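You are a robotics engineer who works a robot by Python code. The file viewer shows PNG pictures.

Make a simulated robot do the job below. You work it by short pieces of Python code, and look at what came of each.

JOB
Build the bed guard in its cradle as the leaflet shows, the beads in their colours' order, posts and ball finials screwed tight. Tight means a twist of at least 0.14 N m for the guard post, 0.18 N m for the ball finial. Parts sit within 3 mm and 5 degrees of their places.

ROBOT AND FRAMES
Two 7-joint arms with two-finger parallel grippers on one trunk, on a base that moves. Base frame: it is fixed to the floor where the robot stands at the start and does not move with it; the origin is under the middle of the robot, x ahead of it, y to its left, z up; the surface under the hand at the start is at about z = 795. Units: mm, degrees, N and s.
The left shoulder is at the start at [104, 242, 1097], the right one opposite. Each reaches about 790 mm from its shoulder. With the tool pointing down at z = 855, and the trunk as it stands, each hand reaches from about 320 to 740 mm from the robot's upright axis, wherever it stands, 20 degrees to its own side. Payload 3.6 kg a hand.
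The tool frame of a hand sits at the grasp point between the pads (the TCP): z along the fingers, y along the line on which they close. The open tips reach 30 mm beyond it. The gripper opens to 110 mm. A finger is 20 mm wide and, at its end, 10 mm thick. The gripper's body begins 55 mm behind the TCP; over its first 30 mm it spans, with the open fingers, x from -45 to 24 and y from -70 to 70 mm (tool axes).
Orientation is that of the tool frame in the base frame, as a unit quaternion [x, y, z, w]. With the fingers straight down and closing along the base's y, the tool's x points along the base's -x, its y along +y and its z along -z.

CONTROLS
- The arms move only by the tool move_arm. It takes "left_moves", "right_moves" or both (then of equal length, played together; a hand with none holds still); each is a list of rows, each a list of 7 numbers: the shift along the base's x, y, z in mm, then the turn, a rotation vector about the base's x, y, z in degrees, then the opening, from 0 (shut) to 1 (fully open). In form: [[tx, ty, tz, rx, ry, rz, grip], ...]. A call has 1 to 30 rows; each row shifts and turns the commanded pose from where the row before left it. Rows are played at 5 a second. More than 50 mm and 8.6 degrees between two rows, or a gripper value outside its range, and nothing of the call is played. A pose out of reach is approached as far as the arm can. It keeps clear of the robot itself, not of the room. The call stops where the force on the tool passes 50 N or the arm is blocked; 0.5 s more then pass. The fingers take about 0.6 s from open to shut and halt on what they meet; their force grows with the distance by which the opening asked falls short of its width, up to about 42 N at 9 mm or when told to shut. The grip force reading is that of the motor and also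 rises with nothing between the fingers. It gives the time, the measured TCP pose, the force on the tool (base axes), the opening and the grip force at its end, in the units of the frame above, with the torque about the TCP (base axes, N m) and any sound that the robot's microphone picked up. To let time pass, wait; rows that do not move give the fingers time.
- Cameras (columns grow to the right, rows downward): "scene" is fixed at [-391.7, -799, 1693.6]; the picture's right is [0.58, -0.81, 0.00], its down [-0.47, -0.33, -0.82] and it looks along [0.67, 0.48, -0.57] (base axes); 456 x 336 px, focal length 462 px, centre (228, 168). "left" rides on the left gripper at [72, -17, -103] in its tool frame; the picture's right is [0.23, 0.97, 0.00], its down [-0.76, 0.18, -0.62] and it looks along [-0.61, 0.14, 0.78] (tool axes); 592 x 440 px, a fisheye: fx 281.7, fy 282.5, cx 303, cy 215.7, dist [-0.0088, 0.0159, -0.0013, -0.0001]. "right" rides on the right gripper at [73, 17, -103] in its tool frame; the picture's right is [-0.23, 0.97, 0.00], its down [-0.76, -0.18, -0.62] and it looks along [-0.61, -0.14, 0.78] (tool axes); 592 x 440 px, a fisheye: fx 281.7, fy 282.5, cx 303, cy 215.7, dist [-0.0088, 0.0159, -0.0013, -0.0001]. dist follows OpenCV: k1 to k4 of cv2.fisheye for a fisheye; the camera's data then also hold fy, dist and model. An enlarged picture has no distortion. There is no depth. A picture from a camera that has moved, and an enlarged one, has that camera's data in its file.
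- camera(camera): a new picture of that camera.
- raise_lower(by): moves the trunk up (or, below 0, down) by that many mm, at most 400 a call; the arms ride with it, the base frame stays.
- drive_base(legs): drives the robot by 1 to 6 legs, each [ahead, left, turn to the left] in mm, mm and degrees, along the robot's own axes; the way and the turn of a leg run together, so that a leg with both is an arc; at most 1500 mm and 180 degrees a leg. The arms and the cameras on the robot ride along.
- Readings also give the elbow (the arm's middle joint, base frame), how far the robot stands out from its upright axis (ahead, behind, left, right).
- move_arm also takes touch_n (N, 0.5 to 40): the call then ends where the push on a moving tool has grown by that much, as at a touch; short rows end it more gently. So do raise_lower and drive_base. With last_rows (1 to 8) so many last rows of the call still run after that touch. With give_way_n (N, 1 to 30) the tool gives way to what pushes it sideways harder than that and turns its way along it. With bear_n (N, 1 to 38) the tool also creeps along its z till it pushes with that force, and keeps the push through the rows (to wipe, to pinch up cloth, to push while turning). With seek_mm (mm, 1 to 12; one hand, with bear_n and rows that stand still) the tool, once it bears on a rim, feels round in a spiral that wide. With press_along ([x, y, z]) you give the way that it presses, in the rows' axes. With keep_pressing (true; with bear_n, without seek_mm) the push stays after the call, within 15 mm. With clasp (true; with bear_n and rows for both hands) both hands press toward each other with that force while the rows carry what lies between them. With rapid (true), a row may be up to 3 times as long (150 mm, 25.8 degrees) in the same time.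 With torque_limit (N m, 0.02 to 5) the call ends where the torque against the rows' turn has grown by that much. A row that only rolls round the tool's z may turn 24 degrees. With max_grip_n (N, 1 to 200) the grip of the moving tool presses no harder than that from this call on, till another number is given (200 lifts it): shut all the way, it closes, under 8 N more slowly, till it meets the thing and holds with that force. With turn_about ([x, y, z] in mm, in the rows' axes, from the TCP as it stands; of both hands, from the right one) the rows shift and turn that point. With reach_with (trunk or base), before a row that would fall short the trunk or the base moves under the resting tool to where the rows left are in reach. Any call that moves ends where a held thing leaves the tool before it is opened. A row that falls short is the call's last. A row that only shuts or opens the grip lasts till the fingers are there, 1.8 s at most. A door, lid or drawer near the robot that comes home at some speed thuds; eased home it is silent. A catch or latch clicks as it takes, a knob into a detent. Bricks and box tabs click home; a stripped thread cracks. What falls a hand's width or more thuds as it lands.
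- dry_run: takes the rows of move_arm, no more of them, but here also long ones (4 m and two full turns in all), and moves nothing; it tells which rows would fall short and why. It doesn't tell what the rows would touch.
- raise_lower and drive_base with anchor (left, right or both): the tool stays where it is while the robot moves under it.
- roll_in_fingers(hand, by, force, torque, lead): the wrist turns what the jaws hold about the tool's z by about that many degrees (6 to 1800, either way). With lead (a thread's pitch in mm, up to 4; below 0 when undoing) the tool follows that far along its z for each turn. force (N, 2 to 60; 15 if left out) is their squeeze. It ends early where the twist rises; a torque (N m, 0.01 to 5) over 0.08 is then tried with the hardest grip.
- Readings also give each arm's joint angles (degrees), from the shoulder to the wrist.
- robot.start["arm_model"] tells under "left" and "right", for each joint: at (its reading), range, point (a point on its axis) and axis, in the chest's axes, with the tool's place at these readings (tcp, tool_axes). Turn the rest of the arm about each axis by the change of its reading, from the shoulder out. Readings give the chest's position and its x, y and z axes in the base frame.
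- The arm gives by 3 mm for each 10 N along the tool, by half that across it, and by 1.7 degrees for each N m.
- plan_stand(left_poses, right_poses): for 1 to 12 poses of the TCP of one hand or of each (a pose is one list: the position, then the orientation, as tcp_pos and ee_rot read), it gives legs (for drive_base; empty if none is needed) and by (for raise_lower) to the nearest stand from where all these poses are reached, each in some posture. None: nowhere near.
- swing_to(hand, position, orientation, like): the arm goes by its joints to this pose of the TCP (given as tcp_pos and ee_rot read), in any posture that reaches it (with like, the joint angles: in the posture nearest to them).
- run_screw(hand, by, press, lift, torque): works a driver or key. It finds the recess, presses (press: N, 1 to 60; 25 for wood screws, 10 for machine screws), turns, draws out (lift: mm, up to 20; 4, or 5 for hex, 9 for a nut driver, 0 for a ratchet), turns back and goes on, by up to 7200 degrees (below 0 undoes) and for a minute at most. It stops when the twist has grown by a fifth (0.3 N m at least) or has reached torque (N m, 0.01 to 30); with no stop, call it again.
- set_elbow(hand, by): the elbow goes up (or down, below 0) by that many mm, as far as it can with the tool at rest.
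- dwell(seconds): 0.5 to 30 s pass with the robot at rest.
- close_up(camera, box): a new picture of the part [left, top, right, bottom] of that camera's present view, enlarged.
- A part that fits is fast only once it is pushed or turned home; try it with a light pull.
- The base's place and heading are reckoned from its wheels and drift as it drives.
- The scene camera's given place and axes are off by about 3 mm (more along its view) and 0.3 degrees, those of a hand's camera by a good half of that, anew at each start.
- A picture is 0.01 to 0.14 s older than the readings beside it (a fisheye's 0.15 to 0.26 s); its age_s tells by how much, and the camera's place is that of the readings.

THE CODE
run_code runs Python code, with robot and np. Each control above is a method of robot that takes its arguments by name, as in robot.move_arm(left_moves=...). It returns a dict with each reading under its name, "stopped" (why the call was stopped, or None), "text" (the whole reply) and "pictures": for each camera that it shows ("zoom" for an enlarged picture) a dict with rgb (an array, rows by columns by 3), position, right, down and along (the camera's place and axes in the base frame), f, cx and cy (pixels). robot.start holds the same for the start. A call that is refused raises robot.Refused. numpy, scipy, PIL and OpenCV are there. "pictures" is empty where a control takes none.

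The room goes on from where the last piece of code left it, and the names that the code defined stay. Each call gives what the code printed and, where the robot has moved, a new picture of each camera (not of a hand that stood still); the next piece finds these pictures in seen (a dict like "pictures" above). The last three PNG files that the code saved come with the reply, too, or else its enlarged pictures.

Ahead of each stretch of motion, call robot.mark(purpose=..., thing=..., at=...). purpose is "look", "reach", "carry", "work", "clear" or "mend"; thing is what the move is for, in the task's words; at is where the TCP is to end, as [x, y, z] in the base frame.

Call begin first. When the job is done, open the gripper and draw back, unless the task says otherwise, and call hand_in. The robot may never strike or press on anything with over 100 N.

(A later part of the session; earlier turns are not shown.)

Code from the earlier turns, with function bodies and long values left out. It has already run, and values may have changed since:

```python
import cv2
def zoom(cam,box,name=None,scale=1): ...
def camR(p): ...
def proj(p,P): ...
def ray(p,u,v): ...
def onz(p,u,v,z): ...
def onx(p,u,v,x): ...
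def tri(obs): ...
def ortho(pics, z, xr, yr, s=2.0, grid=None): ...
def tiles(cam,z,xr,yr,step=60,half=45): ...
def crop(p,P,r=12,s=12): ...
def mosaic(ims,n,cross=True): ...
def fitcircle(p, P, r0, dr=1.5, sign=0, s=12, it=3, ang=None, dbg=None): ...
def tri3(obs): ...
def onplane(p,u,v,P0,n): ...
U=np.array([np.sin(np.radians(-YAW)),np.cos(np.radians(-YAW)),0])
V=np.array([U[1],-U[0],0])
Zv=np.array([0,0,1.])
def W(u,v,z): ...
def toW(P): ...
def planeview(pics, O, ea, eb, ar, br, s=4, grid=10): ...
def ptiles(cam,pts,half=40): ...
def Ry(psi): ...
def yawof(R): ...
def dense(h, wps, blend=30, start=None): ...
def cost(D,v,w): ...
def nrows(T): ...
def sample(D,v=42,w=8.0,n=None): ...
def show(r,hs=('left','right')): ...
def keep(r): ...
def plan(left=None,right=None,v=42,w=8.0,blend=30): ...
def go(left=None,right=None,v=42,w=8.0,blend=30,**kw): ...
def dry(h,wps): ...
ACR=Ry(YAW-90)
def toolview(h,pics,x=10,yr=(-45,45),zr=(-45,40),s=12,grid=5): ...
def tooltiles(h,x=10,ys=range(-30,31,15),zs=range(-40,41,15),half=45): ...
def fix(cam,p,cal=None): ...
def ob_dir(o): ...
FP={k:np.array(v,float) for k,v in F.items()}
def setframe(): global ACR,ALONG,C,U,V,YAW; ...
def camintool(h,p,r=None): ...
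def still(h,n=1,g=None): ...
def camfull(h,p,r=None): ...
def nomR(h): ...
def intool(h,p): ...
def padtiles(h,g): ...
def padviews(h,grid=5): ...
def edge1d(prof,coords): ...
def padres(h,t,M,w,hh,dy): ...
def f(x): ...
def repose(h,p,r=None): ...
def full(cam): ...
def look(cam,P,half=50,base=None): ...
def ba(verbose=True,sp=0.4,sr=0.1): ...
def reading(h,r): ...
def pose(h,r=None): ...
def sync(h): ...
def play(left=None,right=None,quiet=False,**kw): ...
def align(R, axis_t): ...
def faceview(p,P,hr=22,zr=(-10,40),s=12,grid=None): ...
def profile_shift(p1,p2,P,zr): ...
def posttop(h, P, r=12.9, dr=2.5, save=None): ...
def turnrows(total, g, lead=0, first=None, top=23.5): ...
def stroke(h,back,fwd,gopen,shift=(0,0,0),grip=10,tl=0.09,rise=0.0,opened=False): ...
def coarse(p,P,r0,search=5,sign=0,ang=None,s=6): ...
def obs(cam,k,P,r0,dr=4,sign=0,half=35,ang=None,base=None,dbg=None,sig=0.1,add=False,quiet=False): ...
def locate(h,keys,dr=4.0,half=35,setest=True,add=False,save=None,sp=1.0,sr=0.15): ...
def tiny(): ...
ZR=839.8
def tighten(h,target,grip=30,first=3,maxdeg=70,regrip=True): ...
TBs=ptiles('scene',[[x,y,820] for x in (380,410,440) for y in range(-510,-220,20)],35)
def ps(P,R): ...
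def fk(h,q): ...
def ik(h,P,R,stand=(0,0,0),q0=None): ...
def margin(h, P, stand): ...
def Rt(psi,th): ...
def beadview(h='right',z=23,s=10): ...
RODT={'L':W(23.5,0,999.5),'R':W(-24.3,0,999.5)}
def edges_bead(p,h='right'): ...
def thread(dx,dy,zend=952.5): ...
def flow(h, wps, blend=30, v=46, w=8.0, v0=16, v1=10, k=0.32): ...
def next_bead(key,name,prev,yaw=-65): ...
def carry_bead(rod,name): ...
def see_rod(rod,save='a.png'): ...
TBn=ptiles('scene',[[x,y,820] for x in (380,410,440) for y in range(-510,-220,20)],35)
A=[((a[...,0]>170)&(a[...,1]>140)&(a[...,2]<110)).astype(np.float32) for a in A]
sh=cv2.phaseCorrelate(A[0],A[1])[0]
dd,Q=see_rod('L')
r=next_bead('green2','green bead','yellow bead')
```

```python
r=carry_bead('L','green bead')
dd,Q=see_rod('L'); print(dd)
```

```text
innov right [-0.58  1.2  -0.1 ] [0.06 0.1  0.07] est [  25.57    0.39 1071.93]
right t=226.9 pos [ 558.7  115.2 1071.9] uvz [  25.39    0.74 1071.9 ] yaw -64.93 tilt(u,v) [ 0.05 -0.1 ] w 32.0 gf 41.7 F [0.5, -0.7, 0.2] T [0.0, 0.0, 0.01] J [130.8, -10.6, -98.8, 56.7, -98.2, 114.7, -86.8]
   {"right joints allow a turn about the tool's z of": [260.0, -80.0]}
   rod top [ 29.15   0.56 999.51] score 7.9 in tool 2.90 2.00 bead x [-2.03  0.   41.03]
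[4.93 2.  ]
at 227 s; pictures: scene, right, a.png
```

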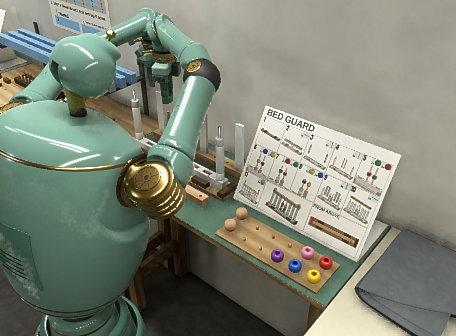

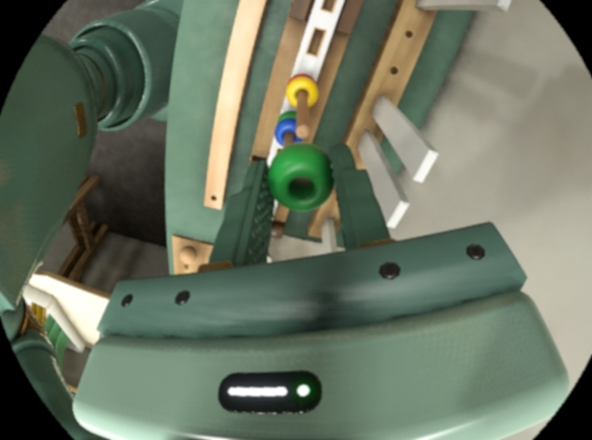

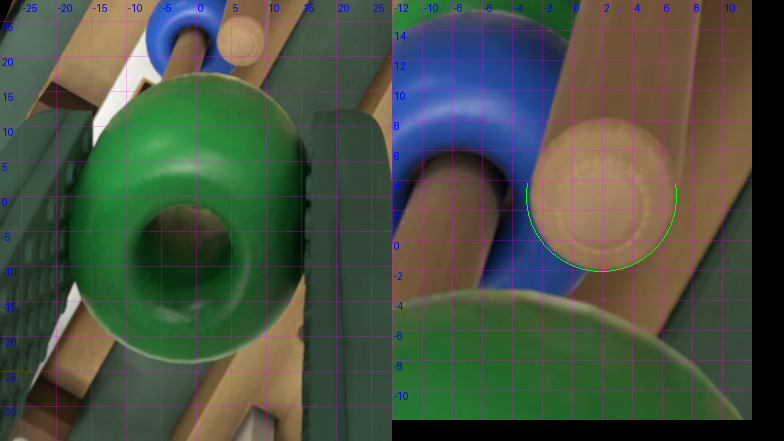

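```python
NOM={'L':W(23.5,0.1,999.5),'R':W(-24.5,0.1,999.5)}
def thread2(rod,dd,Q,zend=952.5):
    P,R=pose('right'); d=R.apply([dd[0],dd[1],0]); d[2]=0; A=P+d
    lean=Q-NOM[rod]; lean[2]=0; L=np.linalg.norm(lean); back=-lean*(1+0.5/L) if L>2 else np.zeros(3); print('lean',lean@U,lean@V)
    wp=[(A-[0,0,18],R,0),(A-[0,0,62],R,0),(np.array([A[0],A[1],zend])+back,R,0)]
    m=plan(right=wp,v=15,blend=5)['right']
    return play(right=m+still('right',1,0))
r=thread2('L',dd,Q)
assert not r['stopped'] and abs(r['right_ft_force'][2])<4
r=next_bead('red2','red bead','green bead',yaw=-75)
```

```text
lean 5.6453757271847085 0.4624056924823741
  innov right [-0.87 -0.41  0.7 ] [0. 0. 0.] est [ 24.09  -1.11 952.99]
right t=229.5 pos [556.6 113.8 953.2] uvz [ 23.83  -1.24 953.2 ] yaw -64.93 tilt(u,v) [ 0.05 -0.1 ] w 32.0 gf 42.1 F [0.6, 0.2, -0.6] T [-0.02, -0.03, -0.01] J [118.1, -7.8, -101.3, 67.7, -102.7, 100.5, -73.0]
   {"right joints allow a turn about the tool's z of": [260.0, -100.0]}
released []
22 rows None [431.0, -516.5, 836.4] [-0.2, -0.1, 0.5] []
  innov right [ 0.56  0.09 -0.32] [-0.01 -0.    0.  ] est [-614.14  -75.64  836.39]
right t=235.6 pos [ 431.3 -515.8  836.2] uvz [-613.8   -75.59  836.2 ] yaw -74.89 tilt(u,v) [-0.38  0.16] w 32.2 gf 41.7 F [-0.4, 0.8, -0.3] T [0.0, 0.0, 0.0] J [123.8, 96.8, -119.6, 106.0, -125.0, 97.4, -124.3]
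   {"right joints allow a turn about the tool's z of": [300.0, -50.0]}
bead x [-1.93  0.   41.29]
at 236 s; pictures: scene, right, a.png
```

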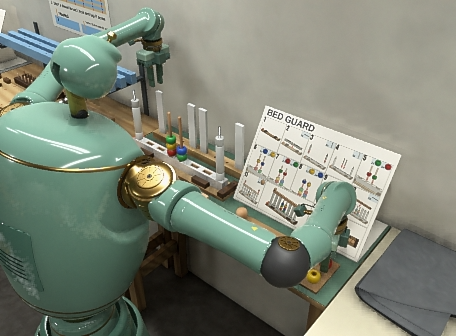

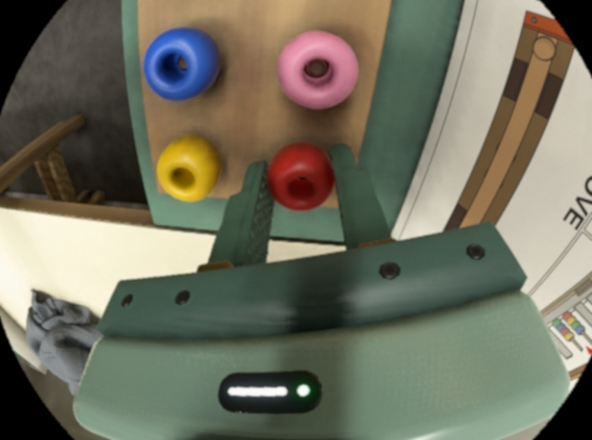

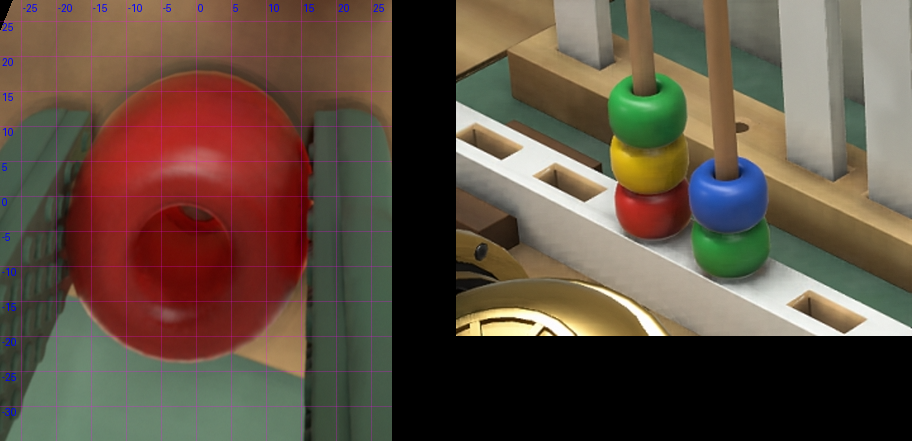

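```python
r=carry_bead('R','red bead')
dd,Q=see_rod('R'); print(dd)
QL=obs('right','left rod top',W(26,0,999.5),4.97,6,0,half=30)
```

```text
innov right [-0.11 -0.26  0.9 ] [ 0.04 -0.16  0.  ] est [ -22.34   -0.55 1072.63]
right t=240.0 pos [ 553.5   67.7 1072.9] uvz [ -22.37   -0.63 1072.9 ] yaw -65.00 tilt(u,v) [0.05 0.15] w 31.8 gf 42.0 F [-0.2, 0.2, -0.1] T [0.0, -0.03, 0.0] J [130.7, -0.4, -96.5, 70.1, -100.1, 114.0, -82.8]
   {"right joints allow a turn about the tool's z of": [280.0, -90.0]}
   rod top [-24.91   0.68 999.5 ] score 6.5 in tool -2.80 -0.40 bead x [-2.27  0.   41.76]
[-0.53 -0.4 ]
   right left rod top uvz [ 22.56   0.06 999.5 ] off [-3.44  0.06] r 4.96 e 0.04
at 240 s; pictures: scene, right, a.png
```

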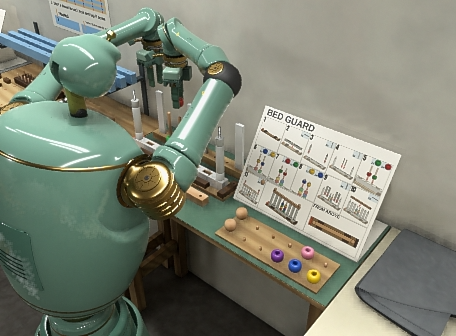

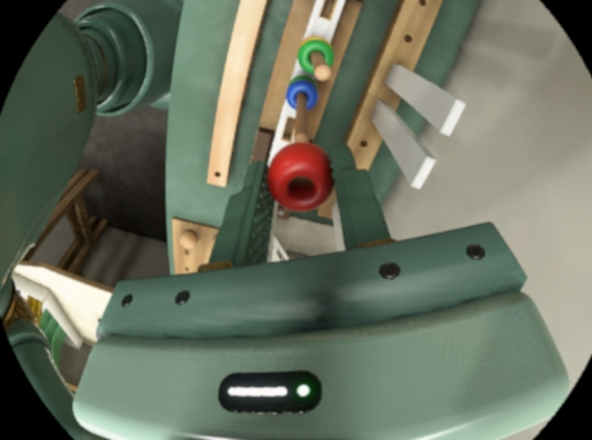

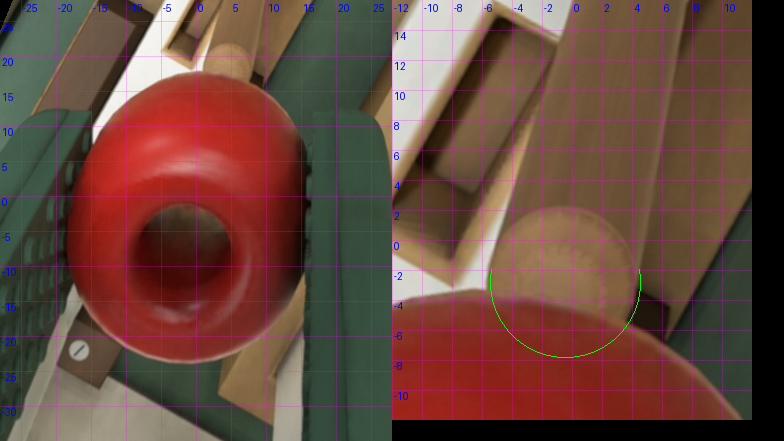

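```python
RODT['L']=QL.copy()
r=thread2('R',dd,Q)
assert not r['stopped'] and abs(r['right_ft_force'][2])<4
r=next_bead('blue2','blue bead','red bead',yaw=-75)
TS=ptiles('scene',[W(-24,0,z) for z in (850,880,910,940)],25)
planeview(TS,[*W(-24.5,0,0)],np.array([0.68,-0.73,0]),Zv,[-25,25],[820,930],6,5).save('b.png')
```

```text
lean -0.41069186238562305 0.5824090840059439
  innov right [ 1.86  1.62 -0.2 ] [ 0. -0.  0.] est [-21.69   0.5  952.36]
right t=242.7 pos [555.2  68.8 952.3] uvz [-21.14   0.98 952.3 ] yaw -65.00 tilt(u,v) [0.05 0.15] w 31.8 gf 42.4 F [-0.3, 0.5, -0.5] T [-0.01, 0.0, -0.02] J [117.8, 1.6, -99.8, 79.2, -105.5, 100.6, -70.5]
   {"right joints allow a turn about the tool's z of": [270.0, -100.0]}
released []
20 rows None [375.5, -457.9, 835.7] [-0.3, -0.7, -0.2] []
  innov right [-0.93 -0.63  1.06] [-0.  0.  0.] est [-560.65 -135.93  836.57]
right t=249.0 pos [ 375.  -458.5  837.2] uvz [-561.2  -136.31  837.2 ] yaw -74.89 tilt(u,v) [-0.19 -0.12] w 32.3 gf 41.5 F [-0.7, 0.0, 0.5] T [0.02, 0.0, -0.02] J [125.7, 106.3, -121.4, 124.3, -132.9, 102.8, -116.9]
   {"right joints allow a turn about the tool's z of": [310.0, -60.0]}
bead x [-0.77  0.   41.23]
at 249 s; pictures: scene, right, a.png, b.png
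```

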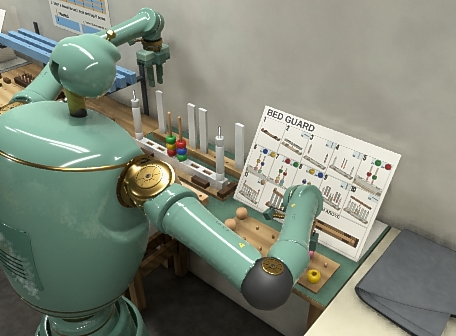

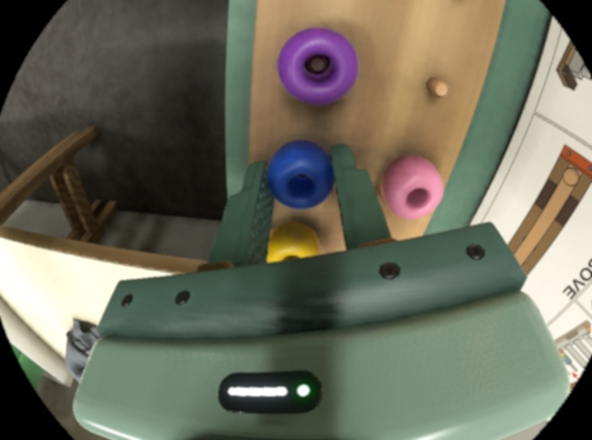

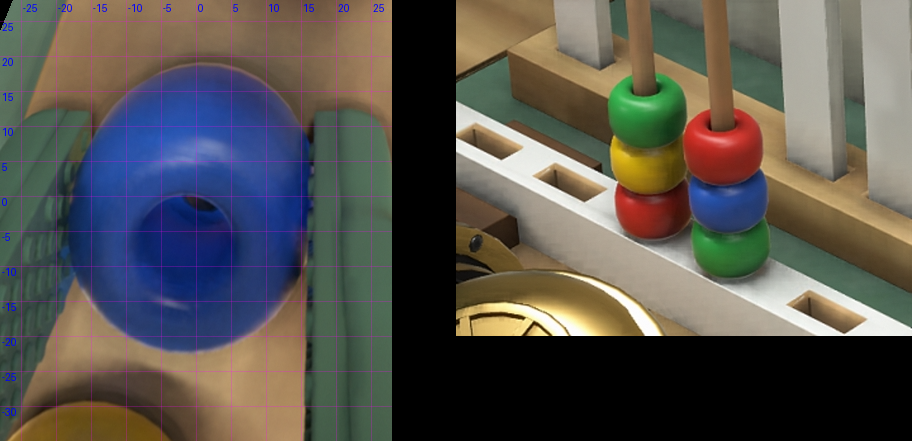

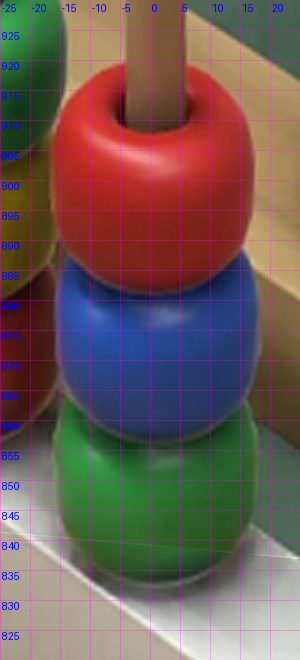

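```python
r=carry_bead('L','blue bead')
dd,Q=see_rod('L'); print(dd)
```

```text
innov right [-0.22  0.15 -1.5 ] [ 0.45 -0.15 -0.25] est [  23.08   -0.21 1070.95]
right t=253.4 pos [ 557.6  112.9 1070.5] uvz [  23.01   -0.17 1070.5 ] yaw -65.25 tilt(u,v) [0.46 0.11] w 32.3 gf 41.9 F [-1.3, 0.2, -0.8] T [0.03, 0.0, 0.0] J [130.9, -9.7, -98.0, 58.2, -98.4, 114.4, -85.5]
   {"right joints allow a turn about the tool's z of": [260.0, -80.0]}
   rod top [ 22.6    0.74 999.5 ] score 6.8 in tool -1.30 0.20 bead x [-0.76  0.   41.22]
[-0.54  0.2 ]
at 253 s; pictures: scene, right, a.png
```

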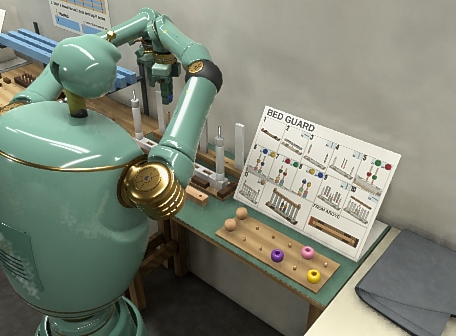

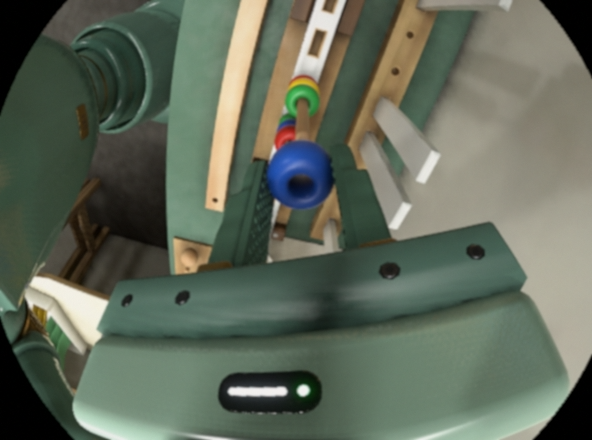

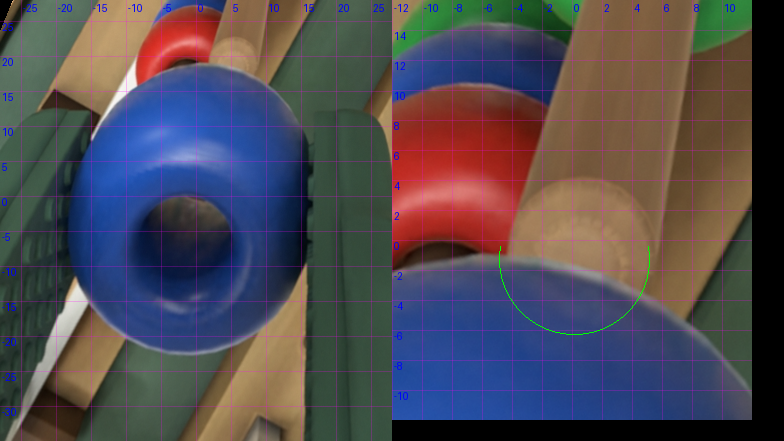

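```python
r=thread2('L',dd+[0,0.4],Q,951.5)
assert not r['stopped'] and abs(r['right_ft_force'][2])<4
r=next_bead('yellow2','yellow bead','blue bead',yaw=-75)
```

```text
lean -0.8961100527165803 0.6388975064178052
  innov right [1.02 0.59 0.8 ] [ 0.01 -0.   -0.01] est [ 23.62   0.99 952.06]
right t=255.7 pos [559.  113.7 952.3] uvz [ 23.92   1.16 952.3 ] yaw -65.25 tilt(u,v) [0.46 0.11] w 32.3 gf 41.5 F [-0.1, -0.3, 0.2] T [0.04, 0.02, 0.03] J [118.1, -7.3, -100.8, 68.1, -102.9, 100.5, -72.6]
   {"right joints allow a turn about the tool's z of": [260.0, -100.0]}
released []
22 rows None [370.5, -512.7, 838.8] [-0.3, 0.3, -0.1] []
  innov right [-0.21 -0.21  0.36] [-0.    0.01  0.09] est [-615.45 -136.21  838.48]
right t=262.0 pos [ 370.6 -512.7  838.7] uvz [-615.58 -136.34  838.7 ] yaw -74.89 tilt(u,v) [-0.16 -0.38] w 32.3 gf 42.0 F [0.8, 0.6, 1.0] T [0.01, -0.06, -0.03] J [131.3, 110.0, -122.9, 115.4, -135.3, 107.1, -130.9]
   {"right joints allow a turn about the tool's z of": [320.0, -40.0]}
bead x [-1.45  0.   41.02]
at 262 s; pictures: scene, right, a.png
```

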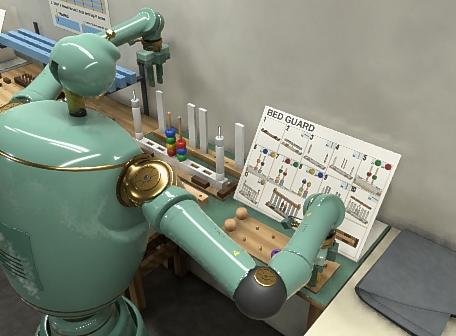

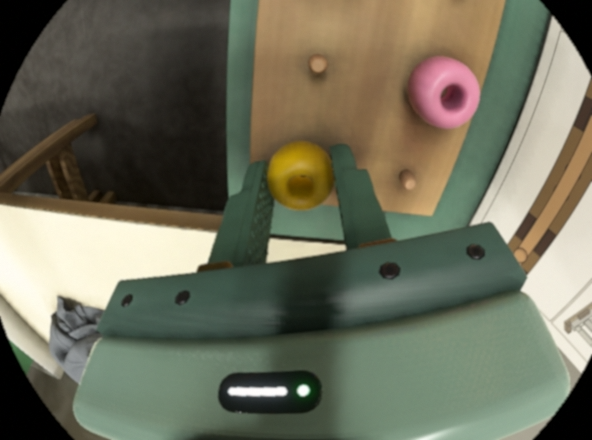

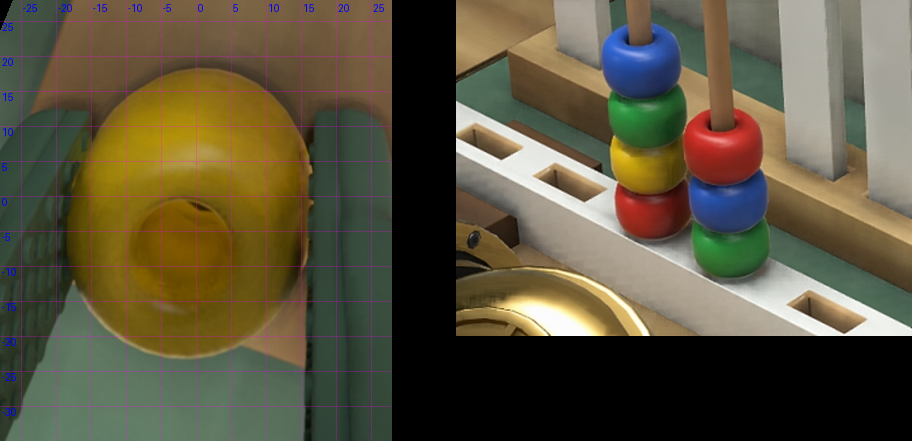

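```python
RODT['R']=W(-24.5,0.6,999.5)
r=carry_bead('R','yellow bead')
dd,Q=see_rod('R'); print(dd)
QL=obs('right','left rod top',W(24,0,999.5),4.97,6,0,half=30)
```

```text
innov right [-0.44 -0.61 -2.9 ] [ 0.07 -0.32 -0.09] est [ -23.55   -0.54 1069.97]
right t=266.3 pos [ 553.3   66.4 1069.1] uvz [ -23.68   -0.72 1069.1 ] yaw -65.09 tilt(u,v) [0.1  0.31] w 32.3 gf 42.0 F [0.5, 0.3, -1.0] T [-0.01, 0.03, -0.01] J [131.7, -0.1, -97.7, 70.9, -98.5, 112.6, -82.0]
   {"right joints allow a turn about the tool's z of": [260.0, -90.0]}
   rod top [-23.93   0.69 999.5 ] score 7.2 in tool -0.85 0.50 bead x [-1.87  0.   41.54]
[1.02 0.5 ]
   right left rod top uvz [ 22.58   0.17 999.5 ] off [-1.42  0.17] r 4.95 e 0.03
at 266 s; pictures: scene, right, a.png
```

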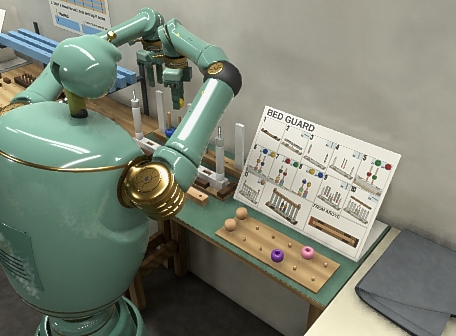

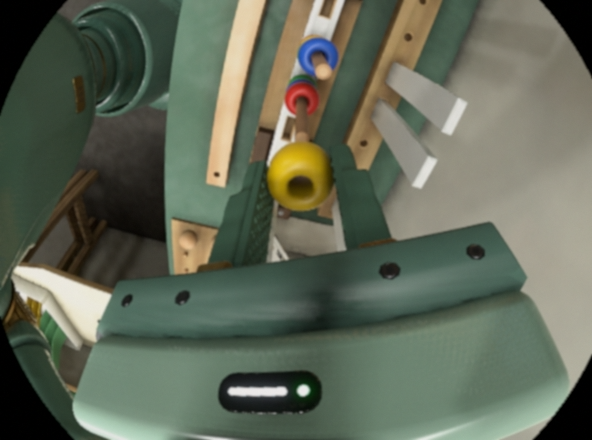

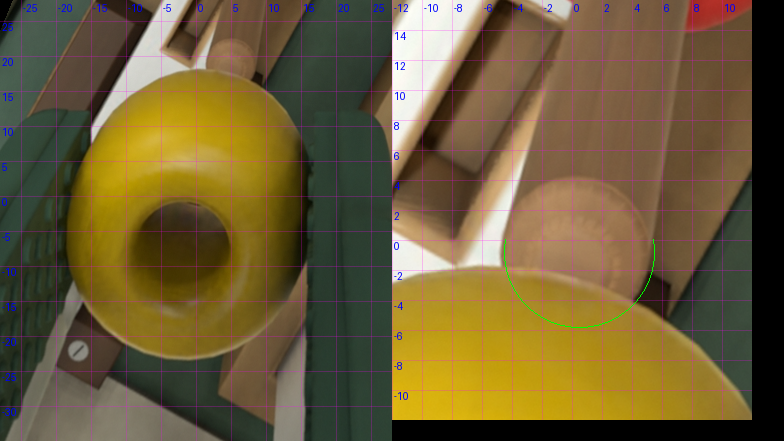

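```python
r=thread2('R',dd,Q,951.5)
assert not r['stopped'] and abs(r['right_ft_force'][2])<4
P,R=pose('right')
robot.mark(purpose='clear',thing='yellow bead',at=[float(P[0]),float(P[1]),1045.])
r=play(right=still('right',1,42),quiet=True)
robot.mark(purpose='reach',thing='slat',at=list(map(float,W(-182,104.4,975))))
mr=flow('right',[(np.array([P[0],P[1],1056]),R,42),(W(-182,104.4,1056),ACR,26),(W(-182,104.4,1028),ACR,26)],blend=[16,20])
ml=sample(dense('left',[(W(182,104.4,1028),ACR,26)]),n=4); ml=still('left',len(mr)-4,26)+ml
t=robot.dry_run(left_moves=ml,right_moves=mr)['text']; print(t)
assert 'every row' in t
r=play(left=ml+still('left',2,26),right=mr+still('right',2,26))
locate('left',['tL','sO1','sO2','kpL']); locate('right',['tR','sB1','sB2'])
ims=[]
for h,u in(('left',182),('right',-182)):
    b=full(h); ims.append(planeview(look(h,W(u,104.4,987),45,b),W(u,104.4,987),U,V,[22,-22],[-14,14],14,2))
for h,u in(('left',182),('right',-182)):
    b=full(h); ims.append(planeview(look(h,W(u,104.4,823),35,b),W(u,104.4,823),U,V,[22,-22],[-14,14],14,2))
mosaic(ims,2,False).save('a.png')
```

```text
lean 0.5711692449846615 0.5886777736534067
  innov right [ 1.58  1.56 -0.5 ] [ 0.   -0.01 -0.16] est [-21.31   0.49 951.15]
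right t=268.6 pos [555.2  69.1 951. ] uvz [-20.84   0.96 951.  ] yaw -65.25 tilt(u,v) [0.09 0.31] w 32.3 gf 42.2 F [-0.1, -0.5, 1.1] T [0.01, -0.01, 0.03] J [119.2, 1.4, -100.9, 79.5, -103.8, 99.5, -69.8]
   {"right joints allow a turn about the tool's z of": [270.0, -100.0]}
every row is in reach
  innov left [-0.15  0.42 -0.7 ] [-0.08 -0.08  0.15] est [ 181.94  104.57 1027.72]
  innov right [-0.84  0.2   0.2 ] [ 0.01  0.16 -0.02] est [-182.59  104.54 1028.14]
left t=271.9 pos [ 675.   262.8 1027.3] uvz [ 181.85  104.82 1027.3 ] yaw -94.46 tilt(u,v) [-0.08  0.08] w 26.0 gf 0.0 F [0.1, -0.6, -0.2] T [-0.02, -0.02, 0.0] J [112.5, 30.8, -80.5, 64.5, 140.5, -133.8, -10.5]
right t=271.9 pos [ 645.5 -100.7 1028.2] uvz [-182.84  104.6  1028.2 ] yaw -94.62 tilt(u,v) [-0.01 -0.16] w 26.1 gf 0.1 F [0.1, -0.1, -0.8] T [0.03, 0.01, 0.0] J [127.5, 18.9, -106.6, 70.2, -101.4, 109.6, -72.7]
   {"left joints allow a turn about the tool's z of": [180.0, -210.0], "right joints allow a turn about the tool's z of": [270.0, -100.0]}
   left tL uvz [196.63 -85.19 818.93] off [ 0.66 -1.09] r 4.95 e 0.00 
   left sO1 uvz [225.78  23.73 823.21] off [ 0.8  -1.27] r 3.96 e 0.00 
   left sO2 uvz [225.68 -26.28 823.21] off [ 0.65 -1.28] r 3.96 e 0.03 
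   left kpL uvz [132.39 103.5  823.  ] off [ 1.99 -0.8 ] r 4.48 e 0.09 POOR
left located uvz [ 181.42  105.76 1028.01] yaw -94.59 tilt [-0.13  0.06] | reading [ 181.85  104.82 1027.3 ] cost 1.7
   right tR uvz [-183.48  -83.82  818.89] off [0.45 0.29] r 4.90 e 0.04 
   right sB1 uvz [-224.73   24.93  823.2 ] off [ 0.31 -0.07] r 3.97 e 0.04 
   right sB2 uvz [-224.91  -24.82  823.23] off [0.06 0.19] r 3.71 e 0.11 POOR
right located uvz [-182.73  104.89 1028.56] yaw -94.55 tilt [ 0.02 -0.22] | reading [-182.84  104.6  1028.2 ] cost 0.4
at 272 s; pictures: scene, right, left, a.png
```

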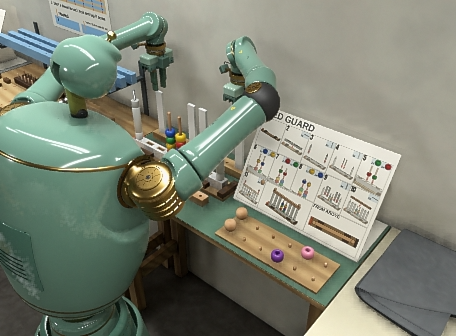

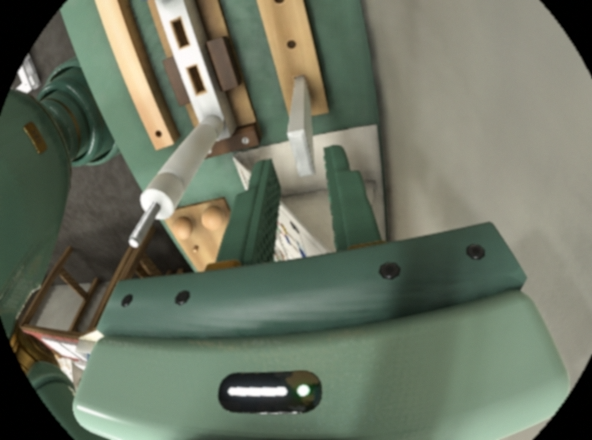

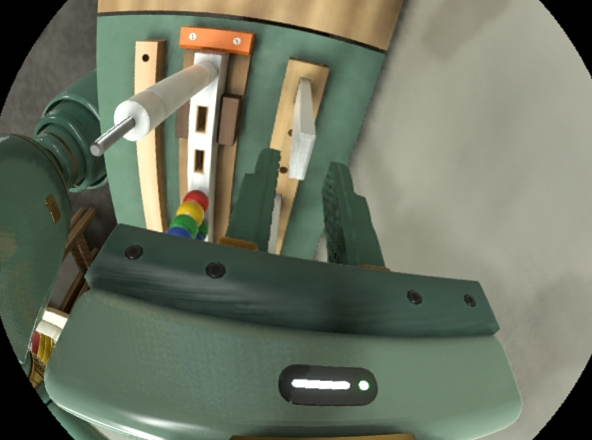

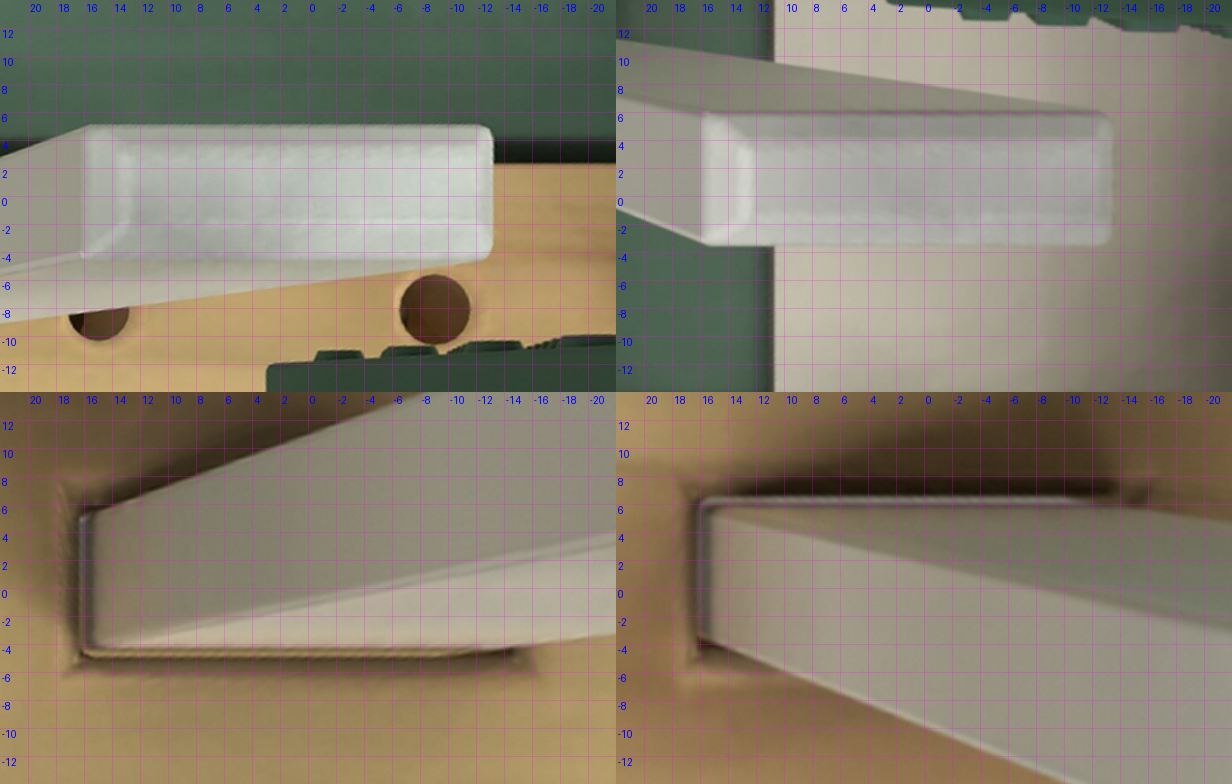

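```python
SL={'left':W(182.4,104.7,0),'right':W(-181.8,105.4,0)}
robot.mark(purpose='reach',thing='slat',at=list(map(float,SL['left']+[0,0,975])))
m=plan(**{h:[(SL[h]+[0,0,1005],ACR,24),(SL[h]+[0,0,975],ACR,20)] for h in SL},v=18)
r=play(**{h:m[h]+still(h,1,20)+still(h,3,0) for h in SL})
locate('left',['tL','sO1','sO2']); locate('right',['tR','sB1','kpR'])
def slatviews(h,c,zs=(985,823),s=14):
    b=full(h); return [planeview(look(h,np.array([c[0],c[1],z]),50 if z>900 else 30,b),np.array([c[0],c[1],z]),U,V,[22,-22],[-10,10],s,2) for z in zs]
a=slatviews('left',SL['left']); b_=slatviews('right',SL['right'])
mosaic([a[0],b_[0],a[1],b_[1]],2,False).save('a.png')
```

```text
innov left [ 0.47 -2.17  0.3 ] [ 0.07 -0.25 -0.02] est [182.73 103.18 975.21]
  innov right [-0.2  -0.37  0.4 ] [-0.17 -0.16 -0.02] est [-181.94  105.14  975.28]
left t=274.3 pos [672.8 264.  975.3] uvz [182.87 102.53 975.3 ] yaw -94.62 tilt(u,v) [0.09 0.24] w 9.2 gf 42.1 F [-0.9, -0.2, 0.0] T [-0.02, 0.0, -0.03] J [105.6, 33.0, -78.6, 69.4, 132.1, -127.3, -13.1]
right t=274.3 pos [646.  -99.9 975.4] uvz [-182.    105.03  975.4 ] yaw -94.62 tilt(u,v) [-0.16  0.17] w 9.0 gf 41.9 F [0.9, 0.6, 0.2] T [0.01, 0.05, 0.03] J [122.1, 20.3, -106.4, 74.3, -103.3, 103.2, -66.9]
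   {"left joints allow a turn about the tool's z of": [180.0, -220.0], "right joints allow a turn about the tool's z of": [260.0, -100.0]}
   left tL uvz [195.61 -85.64 818.93] off [-0.36 -1.54] r 4.98 e 0.00 
   left sO1 uvz [224.81  23.64 823.21] off [-0.18 -1.36] r 3.96 e 0.00 
   left sO2 uvz [224.71 -26.52 823.21] off [-0.32 -1.52] r 3.97 e 0.04 
left located uvz [182.89 104.2  975.03] yaw -94.68 tilt [0.06 0.32] | reading [182.87 102.53 975.3 ] cost 2.0
   right tR uvz [-184.02  -84.22  818.89] off [-0.09 -0.11] r 4.91 e 0.04 
   right sB1 uvz [-225.28   24.93  823.2 ] off [-0.24 -0.08] r 3.97 e 0.03 
   right kpR uvz [-129.99  105.5   823.  ] off [-1.09  0.6 ] r 4.67 e 0.00 
right located uvz [-180.89  104.47  975.73] yaw -94.29 tilt [-0.17  0.36] | reading [-182.    105.03  975.4 ] cost 8.6
at 274 s; pictures: scene, right, left, a.png
```

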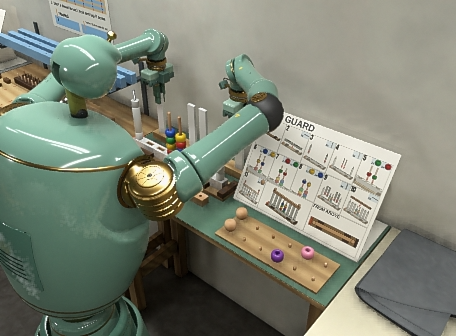

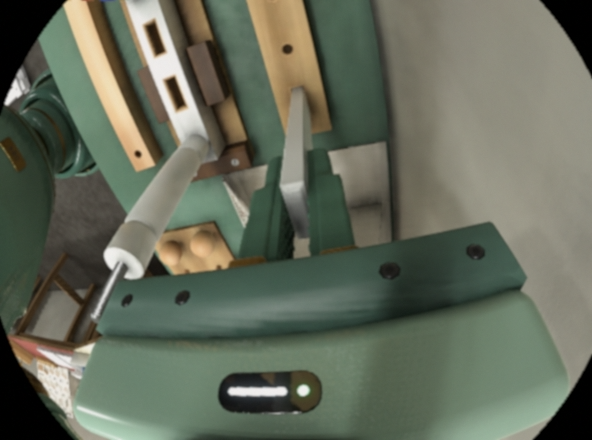

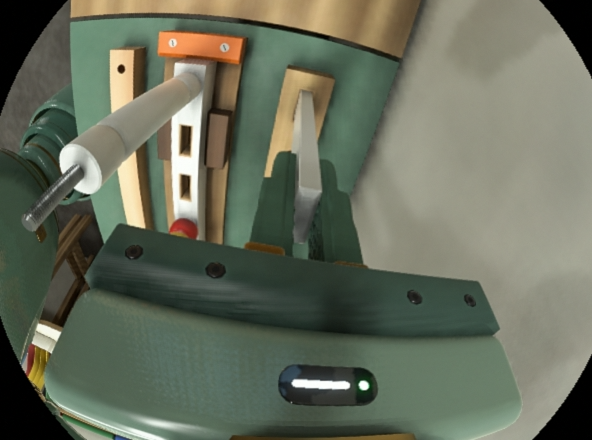

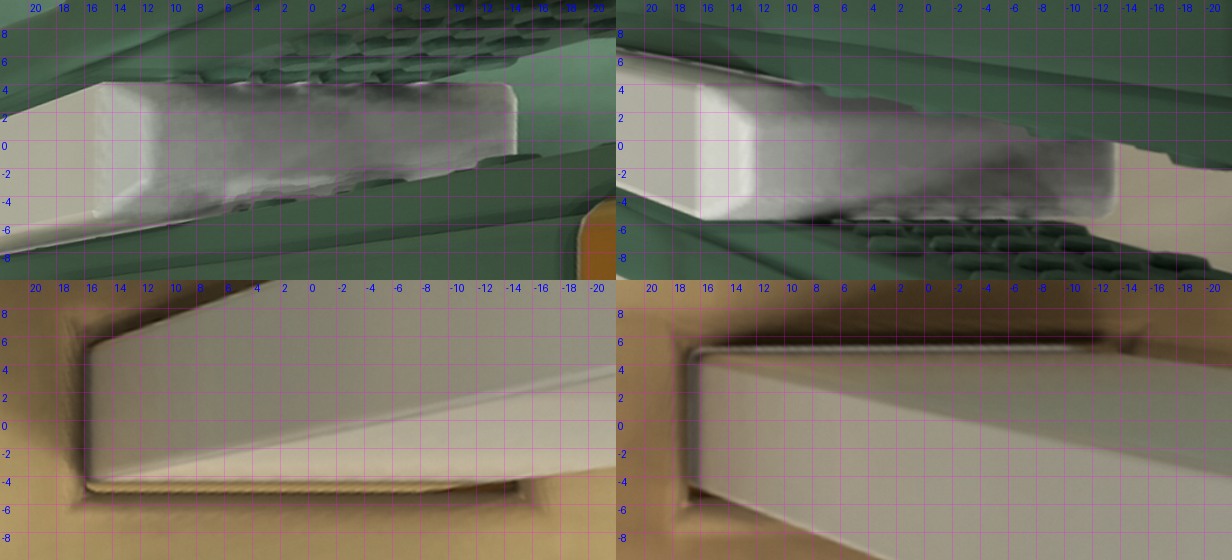

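```python
FP['kpR']=W(-129.7,105.4,823)
HELD={}
def hold_slat(h,c,top,base):
    P,R=pose(h); T=c+top[0]*U+top[1]*V+[0,0,985]; B=c+base[0]*U+base[1]*V+[0,0,823]; E=B+(B-T)*(18.5/162)
    HELD[h]=(R.inv().apply(E-P),R.inv().apply(T-P)); print(h,HELD[h])
def slat_path(h,u):
    P,R=pose(h); E,T=HELD[h]; Rp=align(ACR,E-T); tgt=W(u,0.05,ZR+10)-Rp.apply(E)
    return [(P+[0,0,55],R,0),(tgt+[0,0,9],Rp,0),(tgt,Rp,0)],tgt
def slat_check(h,u):
    P,R=pose(h); E=P+R.apply(HELD[h][0]); b=full(h); z=look(h,W(u+8,0,840),30,b); print(h,'end predicted',toW(E),'rel',toW(E)[:2]-[u,0])
    return [planeview(z,W(u,0,ZR),U,V,[22,-22],[-10,10],14,2),planeview(z,W(u,0,E[2]),U,V,[22,-22],[-10,10],14,2)]
hold_slat('left',SL['left'],(0.2,-0.6),(0.5,0.5)); hold_slat('right',SL['right'],(1.4,-0.8),(1.0,0.0))
SLOT={'left':134.5,'right':-135.5}
wp={h:slat_path(h,SLOT[h]) for h in SLOT}
robot.mark(purpose='carry',thing='slat',at=list(map(float,wp['left'][1]-[0,0,31])))
m=plan(**{h:wp[h][0] for h in wp},v=25,blend=[14,8])
r=play(**{h:m[h]+still(h,2) for h in m})
locate('left',['tL','sO2','kpL','krL']); locate('right',['tR','sB1','sB2','kpR'])
a=slat_check('left',SLOT['left']); b_=slat_check('right',SLOT['right'])
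mosaic([a[0],b_[0],a[1],b_[1]],2,False).save('a.png')
```

```text
left (array([ -0.14,   0.17, 170.53]), array([-0.27, -0.04, -9.97]))
right (array([  0.55,  -0.05, 171.23]), array([ 0.46,  0.19, -9.27]))
  innov left [-0.91 -0.45  0.37] [-0.03  0.34  0.15] est [ 134.13   -0.23 1020.59]
  innov right [ 0.01 -0.78  0.06] [ 0.19 -0.09 -0.02] est [-135.96   -0.67 1021.08]
left t=276.9 pos [ 566.3  223.4 1020.7] uvz [ 133.85   -0.37 1020.7 ] yaw -94.46 tilt(u,v) [-0.1 -0.4] w 9.2 gf 42.1 F [0.4, -0.5, -0.7] T [0.0, 0.03, -0.02] J [115.8, 42.2, -85.4, 99.2, 146.1, -126.5, 8.7]
right t=276.9 pos [ 544.1  -45.5 1021.1] uvz [-135.96   -0.91 1021.1 ] yaw -94.62 tilt(u,v) [0.17 0.16] w 9.0 gf 42.2 F [-1.4, 0.6, 0.5] T [0.01, 0.0, 0.0] J [126.7, 21.9, -98.5, 95.6, -102.9, 107.0, -47.6]
   {"left joints allow a turn about the tool's z of": [210.0, -200.0], "right joints allow a turn about the tool's z of": [250.0, -120.0]}
   left tL uvz [194.85 -83.93 818.93] off [-1.12  0.17] r 4.93 e 0.00 
   left sO2 uvz [224.04 -25.02 823.21] off [-0.99 -0.02] r 3.94 e 0.03 
   left kpL uvz [130.43 103.62 823.  ] off [ 0.03 -0.68] r 4.68 e 0.00 
   left krL uvz [ 79.02 103.9  823.  ] off [ 0.42 -0.4 ] r 5.39 e 0.00 
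left located uvz [ 134.86   -0.9  1022.25] yaw -94.66 tilt [-0.07 -0.24] | reading [ 133.85   -0.37 1020.7 ] cost 4.8
   right tR uvz [-183.15  -83.88  818.89] off [0.78 0.23] r 4.91 e 0.00 
   right sB1 uvz [-224.38   24.81  823.2 ] off [ 0.66 -0.19] r 3.96 e 0.02 
   right sB2 uvz [-228.2   -23.35  823.23] off [-3.23  1.65] r 3.93 e 0.25 POOR
   right kpR uvz [-128.76  103.65  823.  ] off [ 0.94 -1.75] r 4.66 e 0.00 
right located uvz [-137.04    0.08 1023.51] yaw -94.82 tilt [0.49 0.14] | reading [-135.96   -0.91 1021.1 ] cost 25.5
left end predicted [134.51  -1.46 851.72] rel [ 0.01 -1.46]
right end predicted [-135.05    0.45  852.29] rel [0.45 0.45]
at 277 s; pictures: scene, right, left, a.png
```

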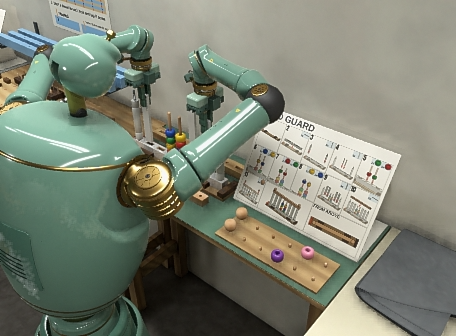

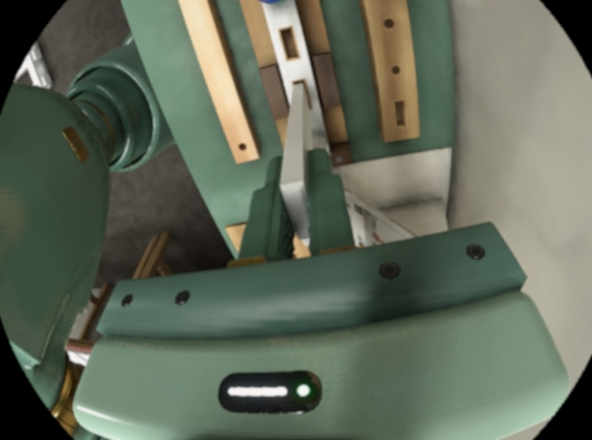

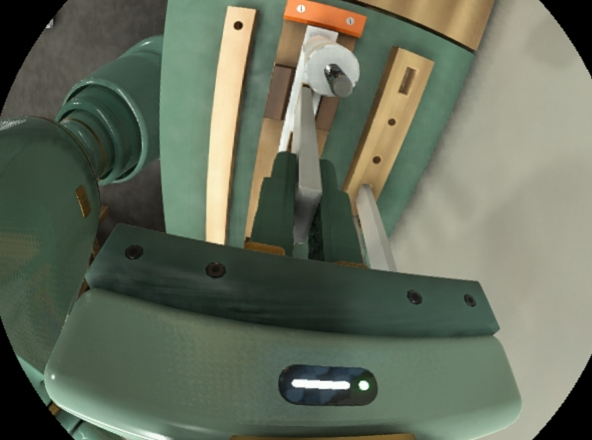

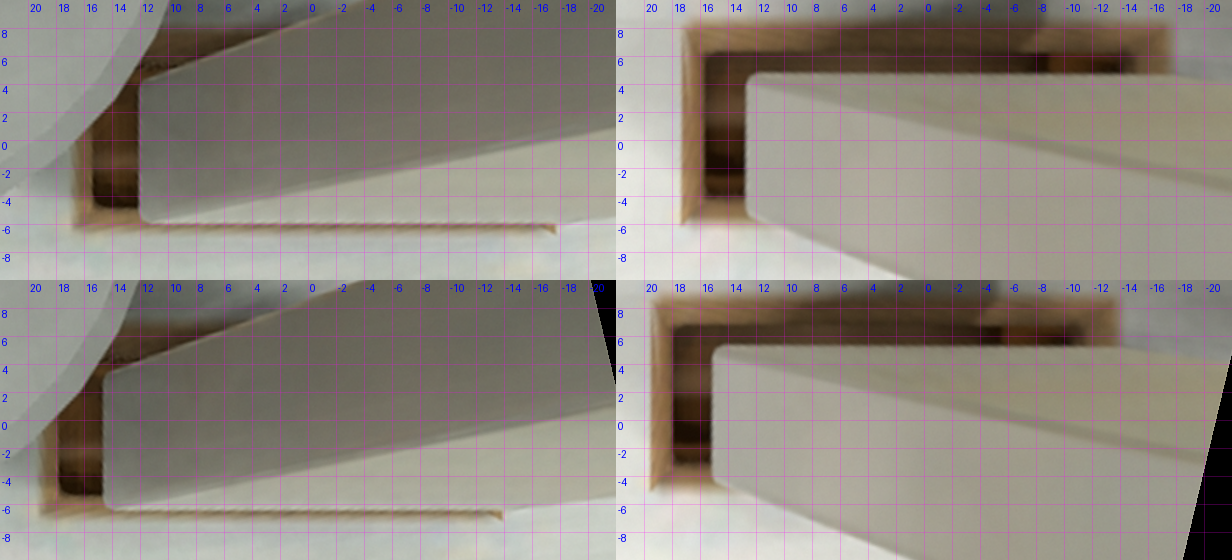

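```python
def insert_rows(du,dv,extra=0):
    d=du*U+dv*V
    return [[d[0]*.7,d[1]*.7,-3,0,0,0,0],[d[0]*.3,d[1]*.3,-3,0,0,0,0]]+[[0,0,-4,0,0,0,0]]*6+[[0,0,-2.5+extra/4,0,0,0,0]]*4
r=play(left=insert_rows(0.1,2.0),right=insert_rows(-0.25,0.8),touch_n=10)
locate('left',['tL','sO2','krL']); locate('right',['tR','sB1'])
tiny()
```

```text
innov left [-0.94 -0.67  6.15] [0.06 0.08 0.2 ] est [134.02   0.42 988.4 ]
  innov right [ 0.57 -0.12  5.59] [-0.32  0.01  0.2 ] est [-136.73    0.76  989.1 ]
STOPPED: stopped in row 12 (right hand): the force on the tool changed by as much as was asked; the commanded pose now lies on the row's line, as far along as the tool got
left t=279.8 pos [567.1 223.5 988.4] uvz [134.02   0.42 988.4 ] yaw -94.46 tilt(u,v) [-0.01 -0.32] w 9.2 gf 41.8 F [-0.9, -0.3, 1.5] T [0.04, 0.06, -0.02] J [111.0, 42.6, -84.7, 100.5, 140.3, -123.3, 7.0]
right t=279.8 pos [545.7 -46.4 989.1] uvz [-136.73    0.76  989.1 ] yaw -94.62 tilt(u,v) [0.17 0.16] w 9.0 gf 41.8 F [-0.7, -0.6, 1.3] T [-0.03, 0.03, 0.02] J [123.3, 22.2, -99.5, 97.3, -104.8, 103.7, -44.8]
   {"left joints allow a turn about the tool's z of": [210.0, -200.0], "right joints allow a turn about the tool's z of": [240.0, -120.0], 'stopped in row 12 (right hand)': "the force on the tool changed by as much as was asked; the commanded pose now lies on the row's line, as far along as the tool got"}
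   left tL uvz [195.2  -85.25 818.93] off [-0.78 -1.15] r 4.92 e 0.00 
   left sO2 uvz [224.37 -26.34 823.21] off [-0.66 -1.34] r 3.95 e 0.04 
   left krL uvz [ 79.15 102.65 823.  ] off [ 0.55 -1.65] r 5.39 e 0.01 
left located uvz [134.59   1.09 989.56] yaw -94.63 tilt [-0.03 -0.16] | reading [134.02   0.42 988.4 ] cost 2.7
   right tR uvz [-183.93  -83.52  818.89] off [-0.    0.59] r 4.91 e 0.00 
   right sB1 uvz [-225.28   25.3   823.2 ] off [-0.24  0.3 ] r 3.96 e 0.04 
right located uvz [-136.45    0.51  989.46] yaw -94.53 tilt [0.19 0.08] | reading [-136.73    0.76  989.1 ] cost 0.5
at 280 s; pictures: scene, right, left, t.png
```

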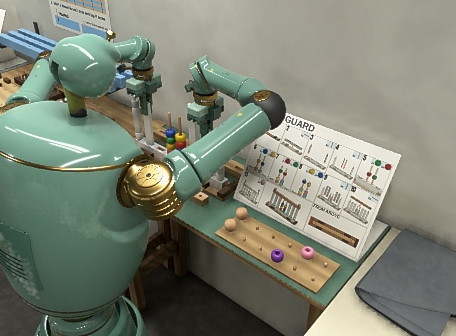

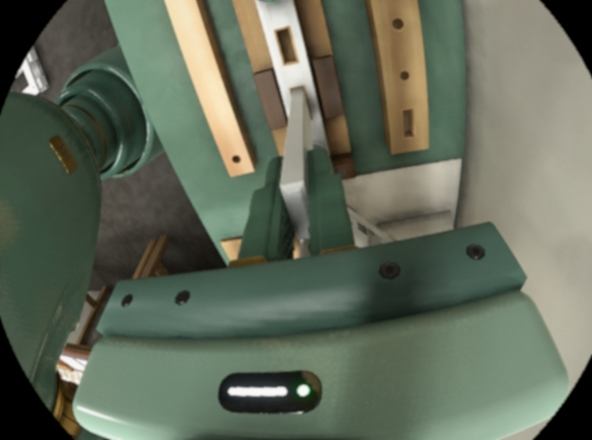

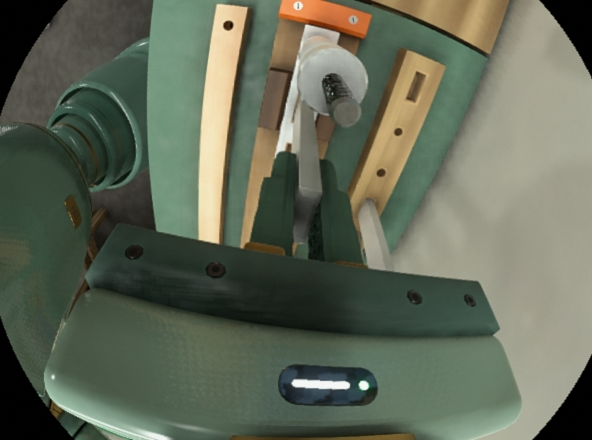

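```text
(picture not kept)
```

```python
PL,RL=pose('left'); PR,RR=pose('right')
robot.mark(purpose='clear',thing='slat',at=list(map(float,PR+[0,0,55])))
dl=-1.0*V; dr_=0.4*U-0.6*V
r=play(left=[[dl[0],dl[1],0.3,0,0,0,0]]+still('left',1,24),right=[[dr_[0],dr_[1],0.3,0,0,0,0]]+still('right',1,24),quiet=True)
PL,RL=pose('left'); PR,RR=pose('right')
robot.mark(purpose='reach',thing='slat',at=list(map(float,W(26.3,104.7,975))))
ml=flow('left',[(PL+[0,0,62],RL,26),(W(26.3,104.7,1050),ACR,26),(W(26.3,104.7,1028),ACR,26)],blend=[12,16])
mr=sample(dense('right',[(PR+[0,0,58],RR,26)]),n=5); mr+=still('right',len(ml)-5,26)
t=robot.dry_run(left_moves=ml,right_moves=mr)['text']; print(t); assert 'every row' in t
r=play(left=ml+still('left',2,26),right=mr+still('right',2,26))
locate('left',['tR','krL','kpR'])
mosaic(slatviews('left',W(26.3,104.7,0)),1,False).save('a.png')
```

```text
every row is in reach
  innov left [-0.62 -0.75 -0.4 ] [ 0.16 -0.01  0.31] est [  25.87  104.18 1027.72]
  innov right [-0.06  2.81  0.86] [-0.04  0.17 -0.53] est [-136.17    1.68 1048.14]
left t=283.8 pos [ 661.6  107.2 1027.6] uvz [  25.68  103.95 1027.6 ] yaw -94.30 tilt(u,v) [ 0.16 -0.01] w 25.6 gf 0.1 F [-0.5, -0.9, -0.5] T [0.0, -0.02, -0.01] J [114.6, 12.5, -85.1, 60.2, 140.8, -127.0, -0.7]
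right t=283.8 pos [ 547.5  -46.  1048.4] uvz [-136.19    2.52 1048.4 ] yaw -95.11 tilt(u,v) [ 0.08 -0.08] w 26.1 gf 0.0 F [-0.4, 0.1, 0.0] T [0.0, -0.04, 0.01] J [129.7, 21.2, -98.1, 93.0, -101.2, 109.9, -50.3]
   {"left joints allow a turn about the tool's z of": [190.0, -190.0], "right joints allow a turn about the tool's z of": [250.0, -120.0]}
   left tR uvz [-185.18  -83.99  818.89] off [-1.26  0.12] r 4.92 e 0.04 
   left krL uvz [ 78.58 104.04 823.  ] off [-0.02 -0.26] r 5.39 e 0.00 
   left kpR uvz [-127.34  104.95  823.  ] off [ 2.36 -0.45] r 4.71 e 0.15 POOR
left located uvz [  25.71  104.13 1027.3 ] yaw -94.47 tilt [0.2  0.04] | reading [  25.68  103.95 1027.6 ] cost 0.9
at 284 s; pictures: scene, right, left, a.png
```

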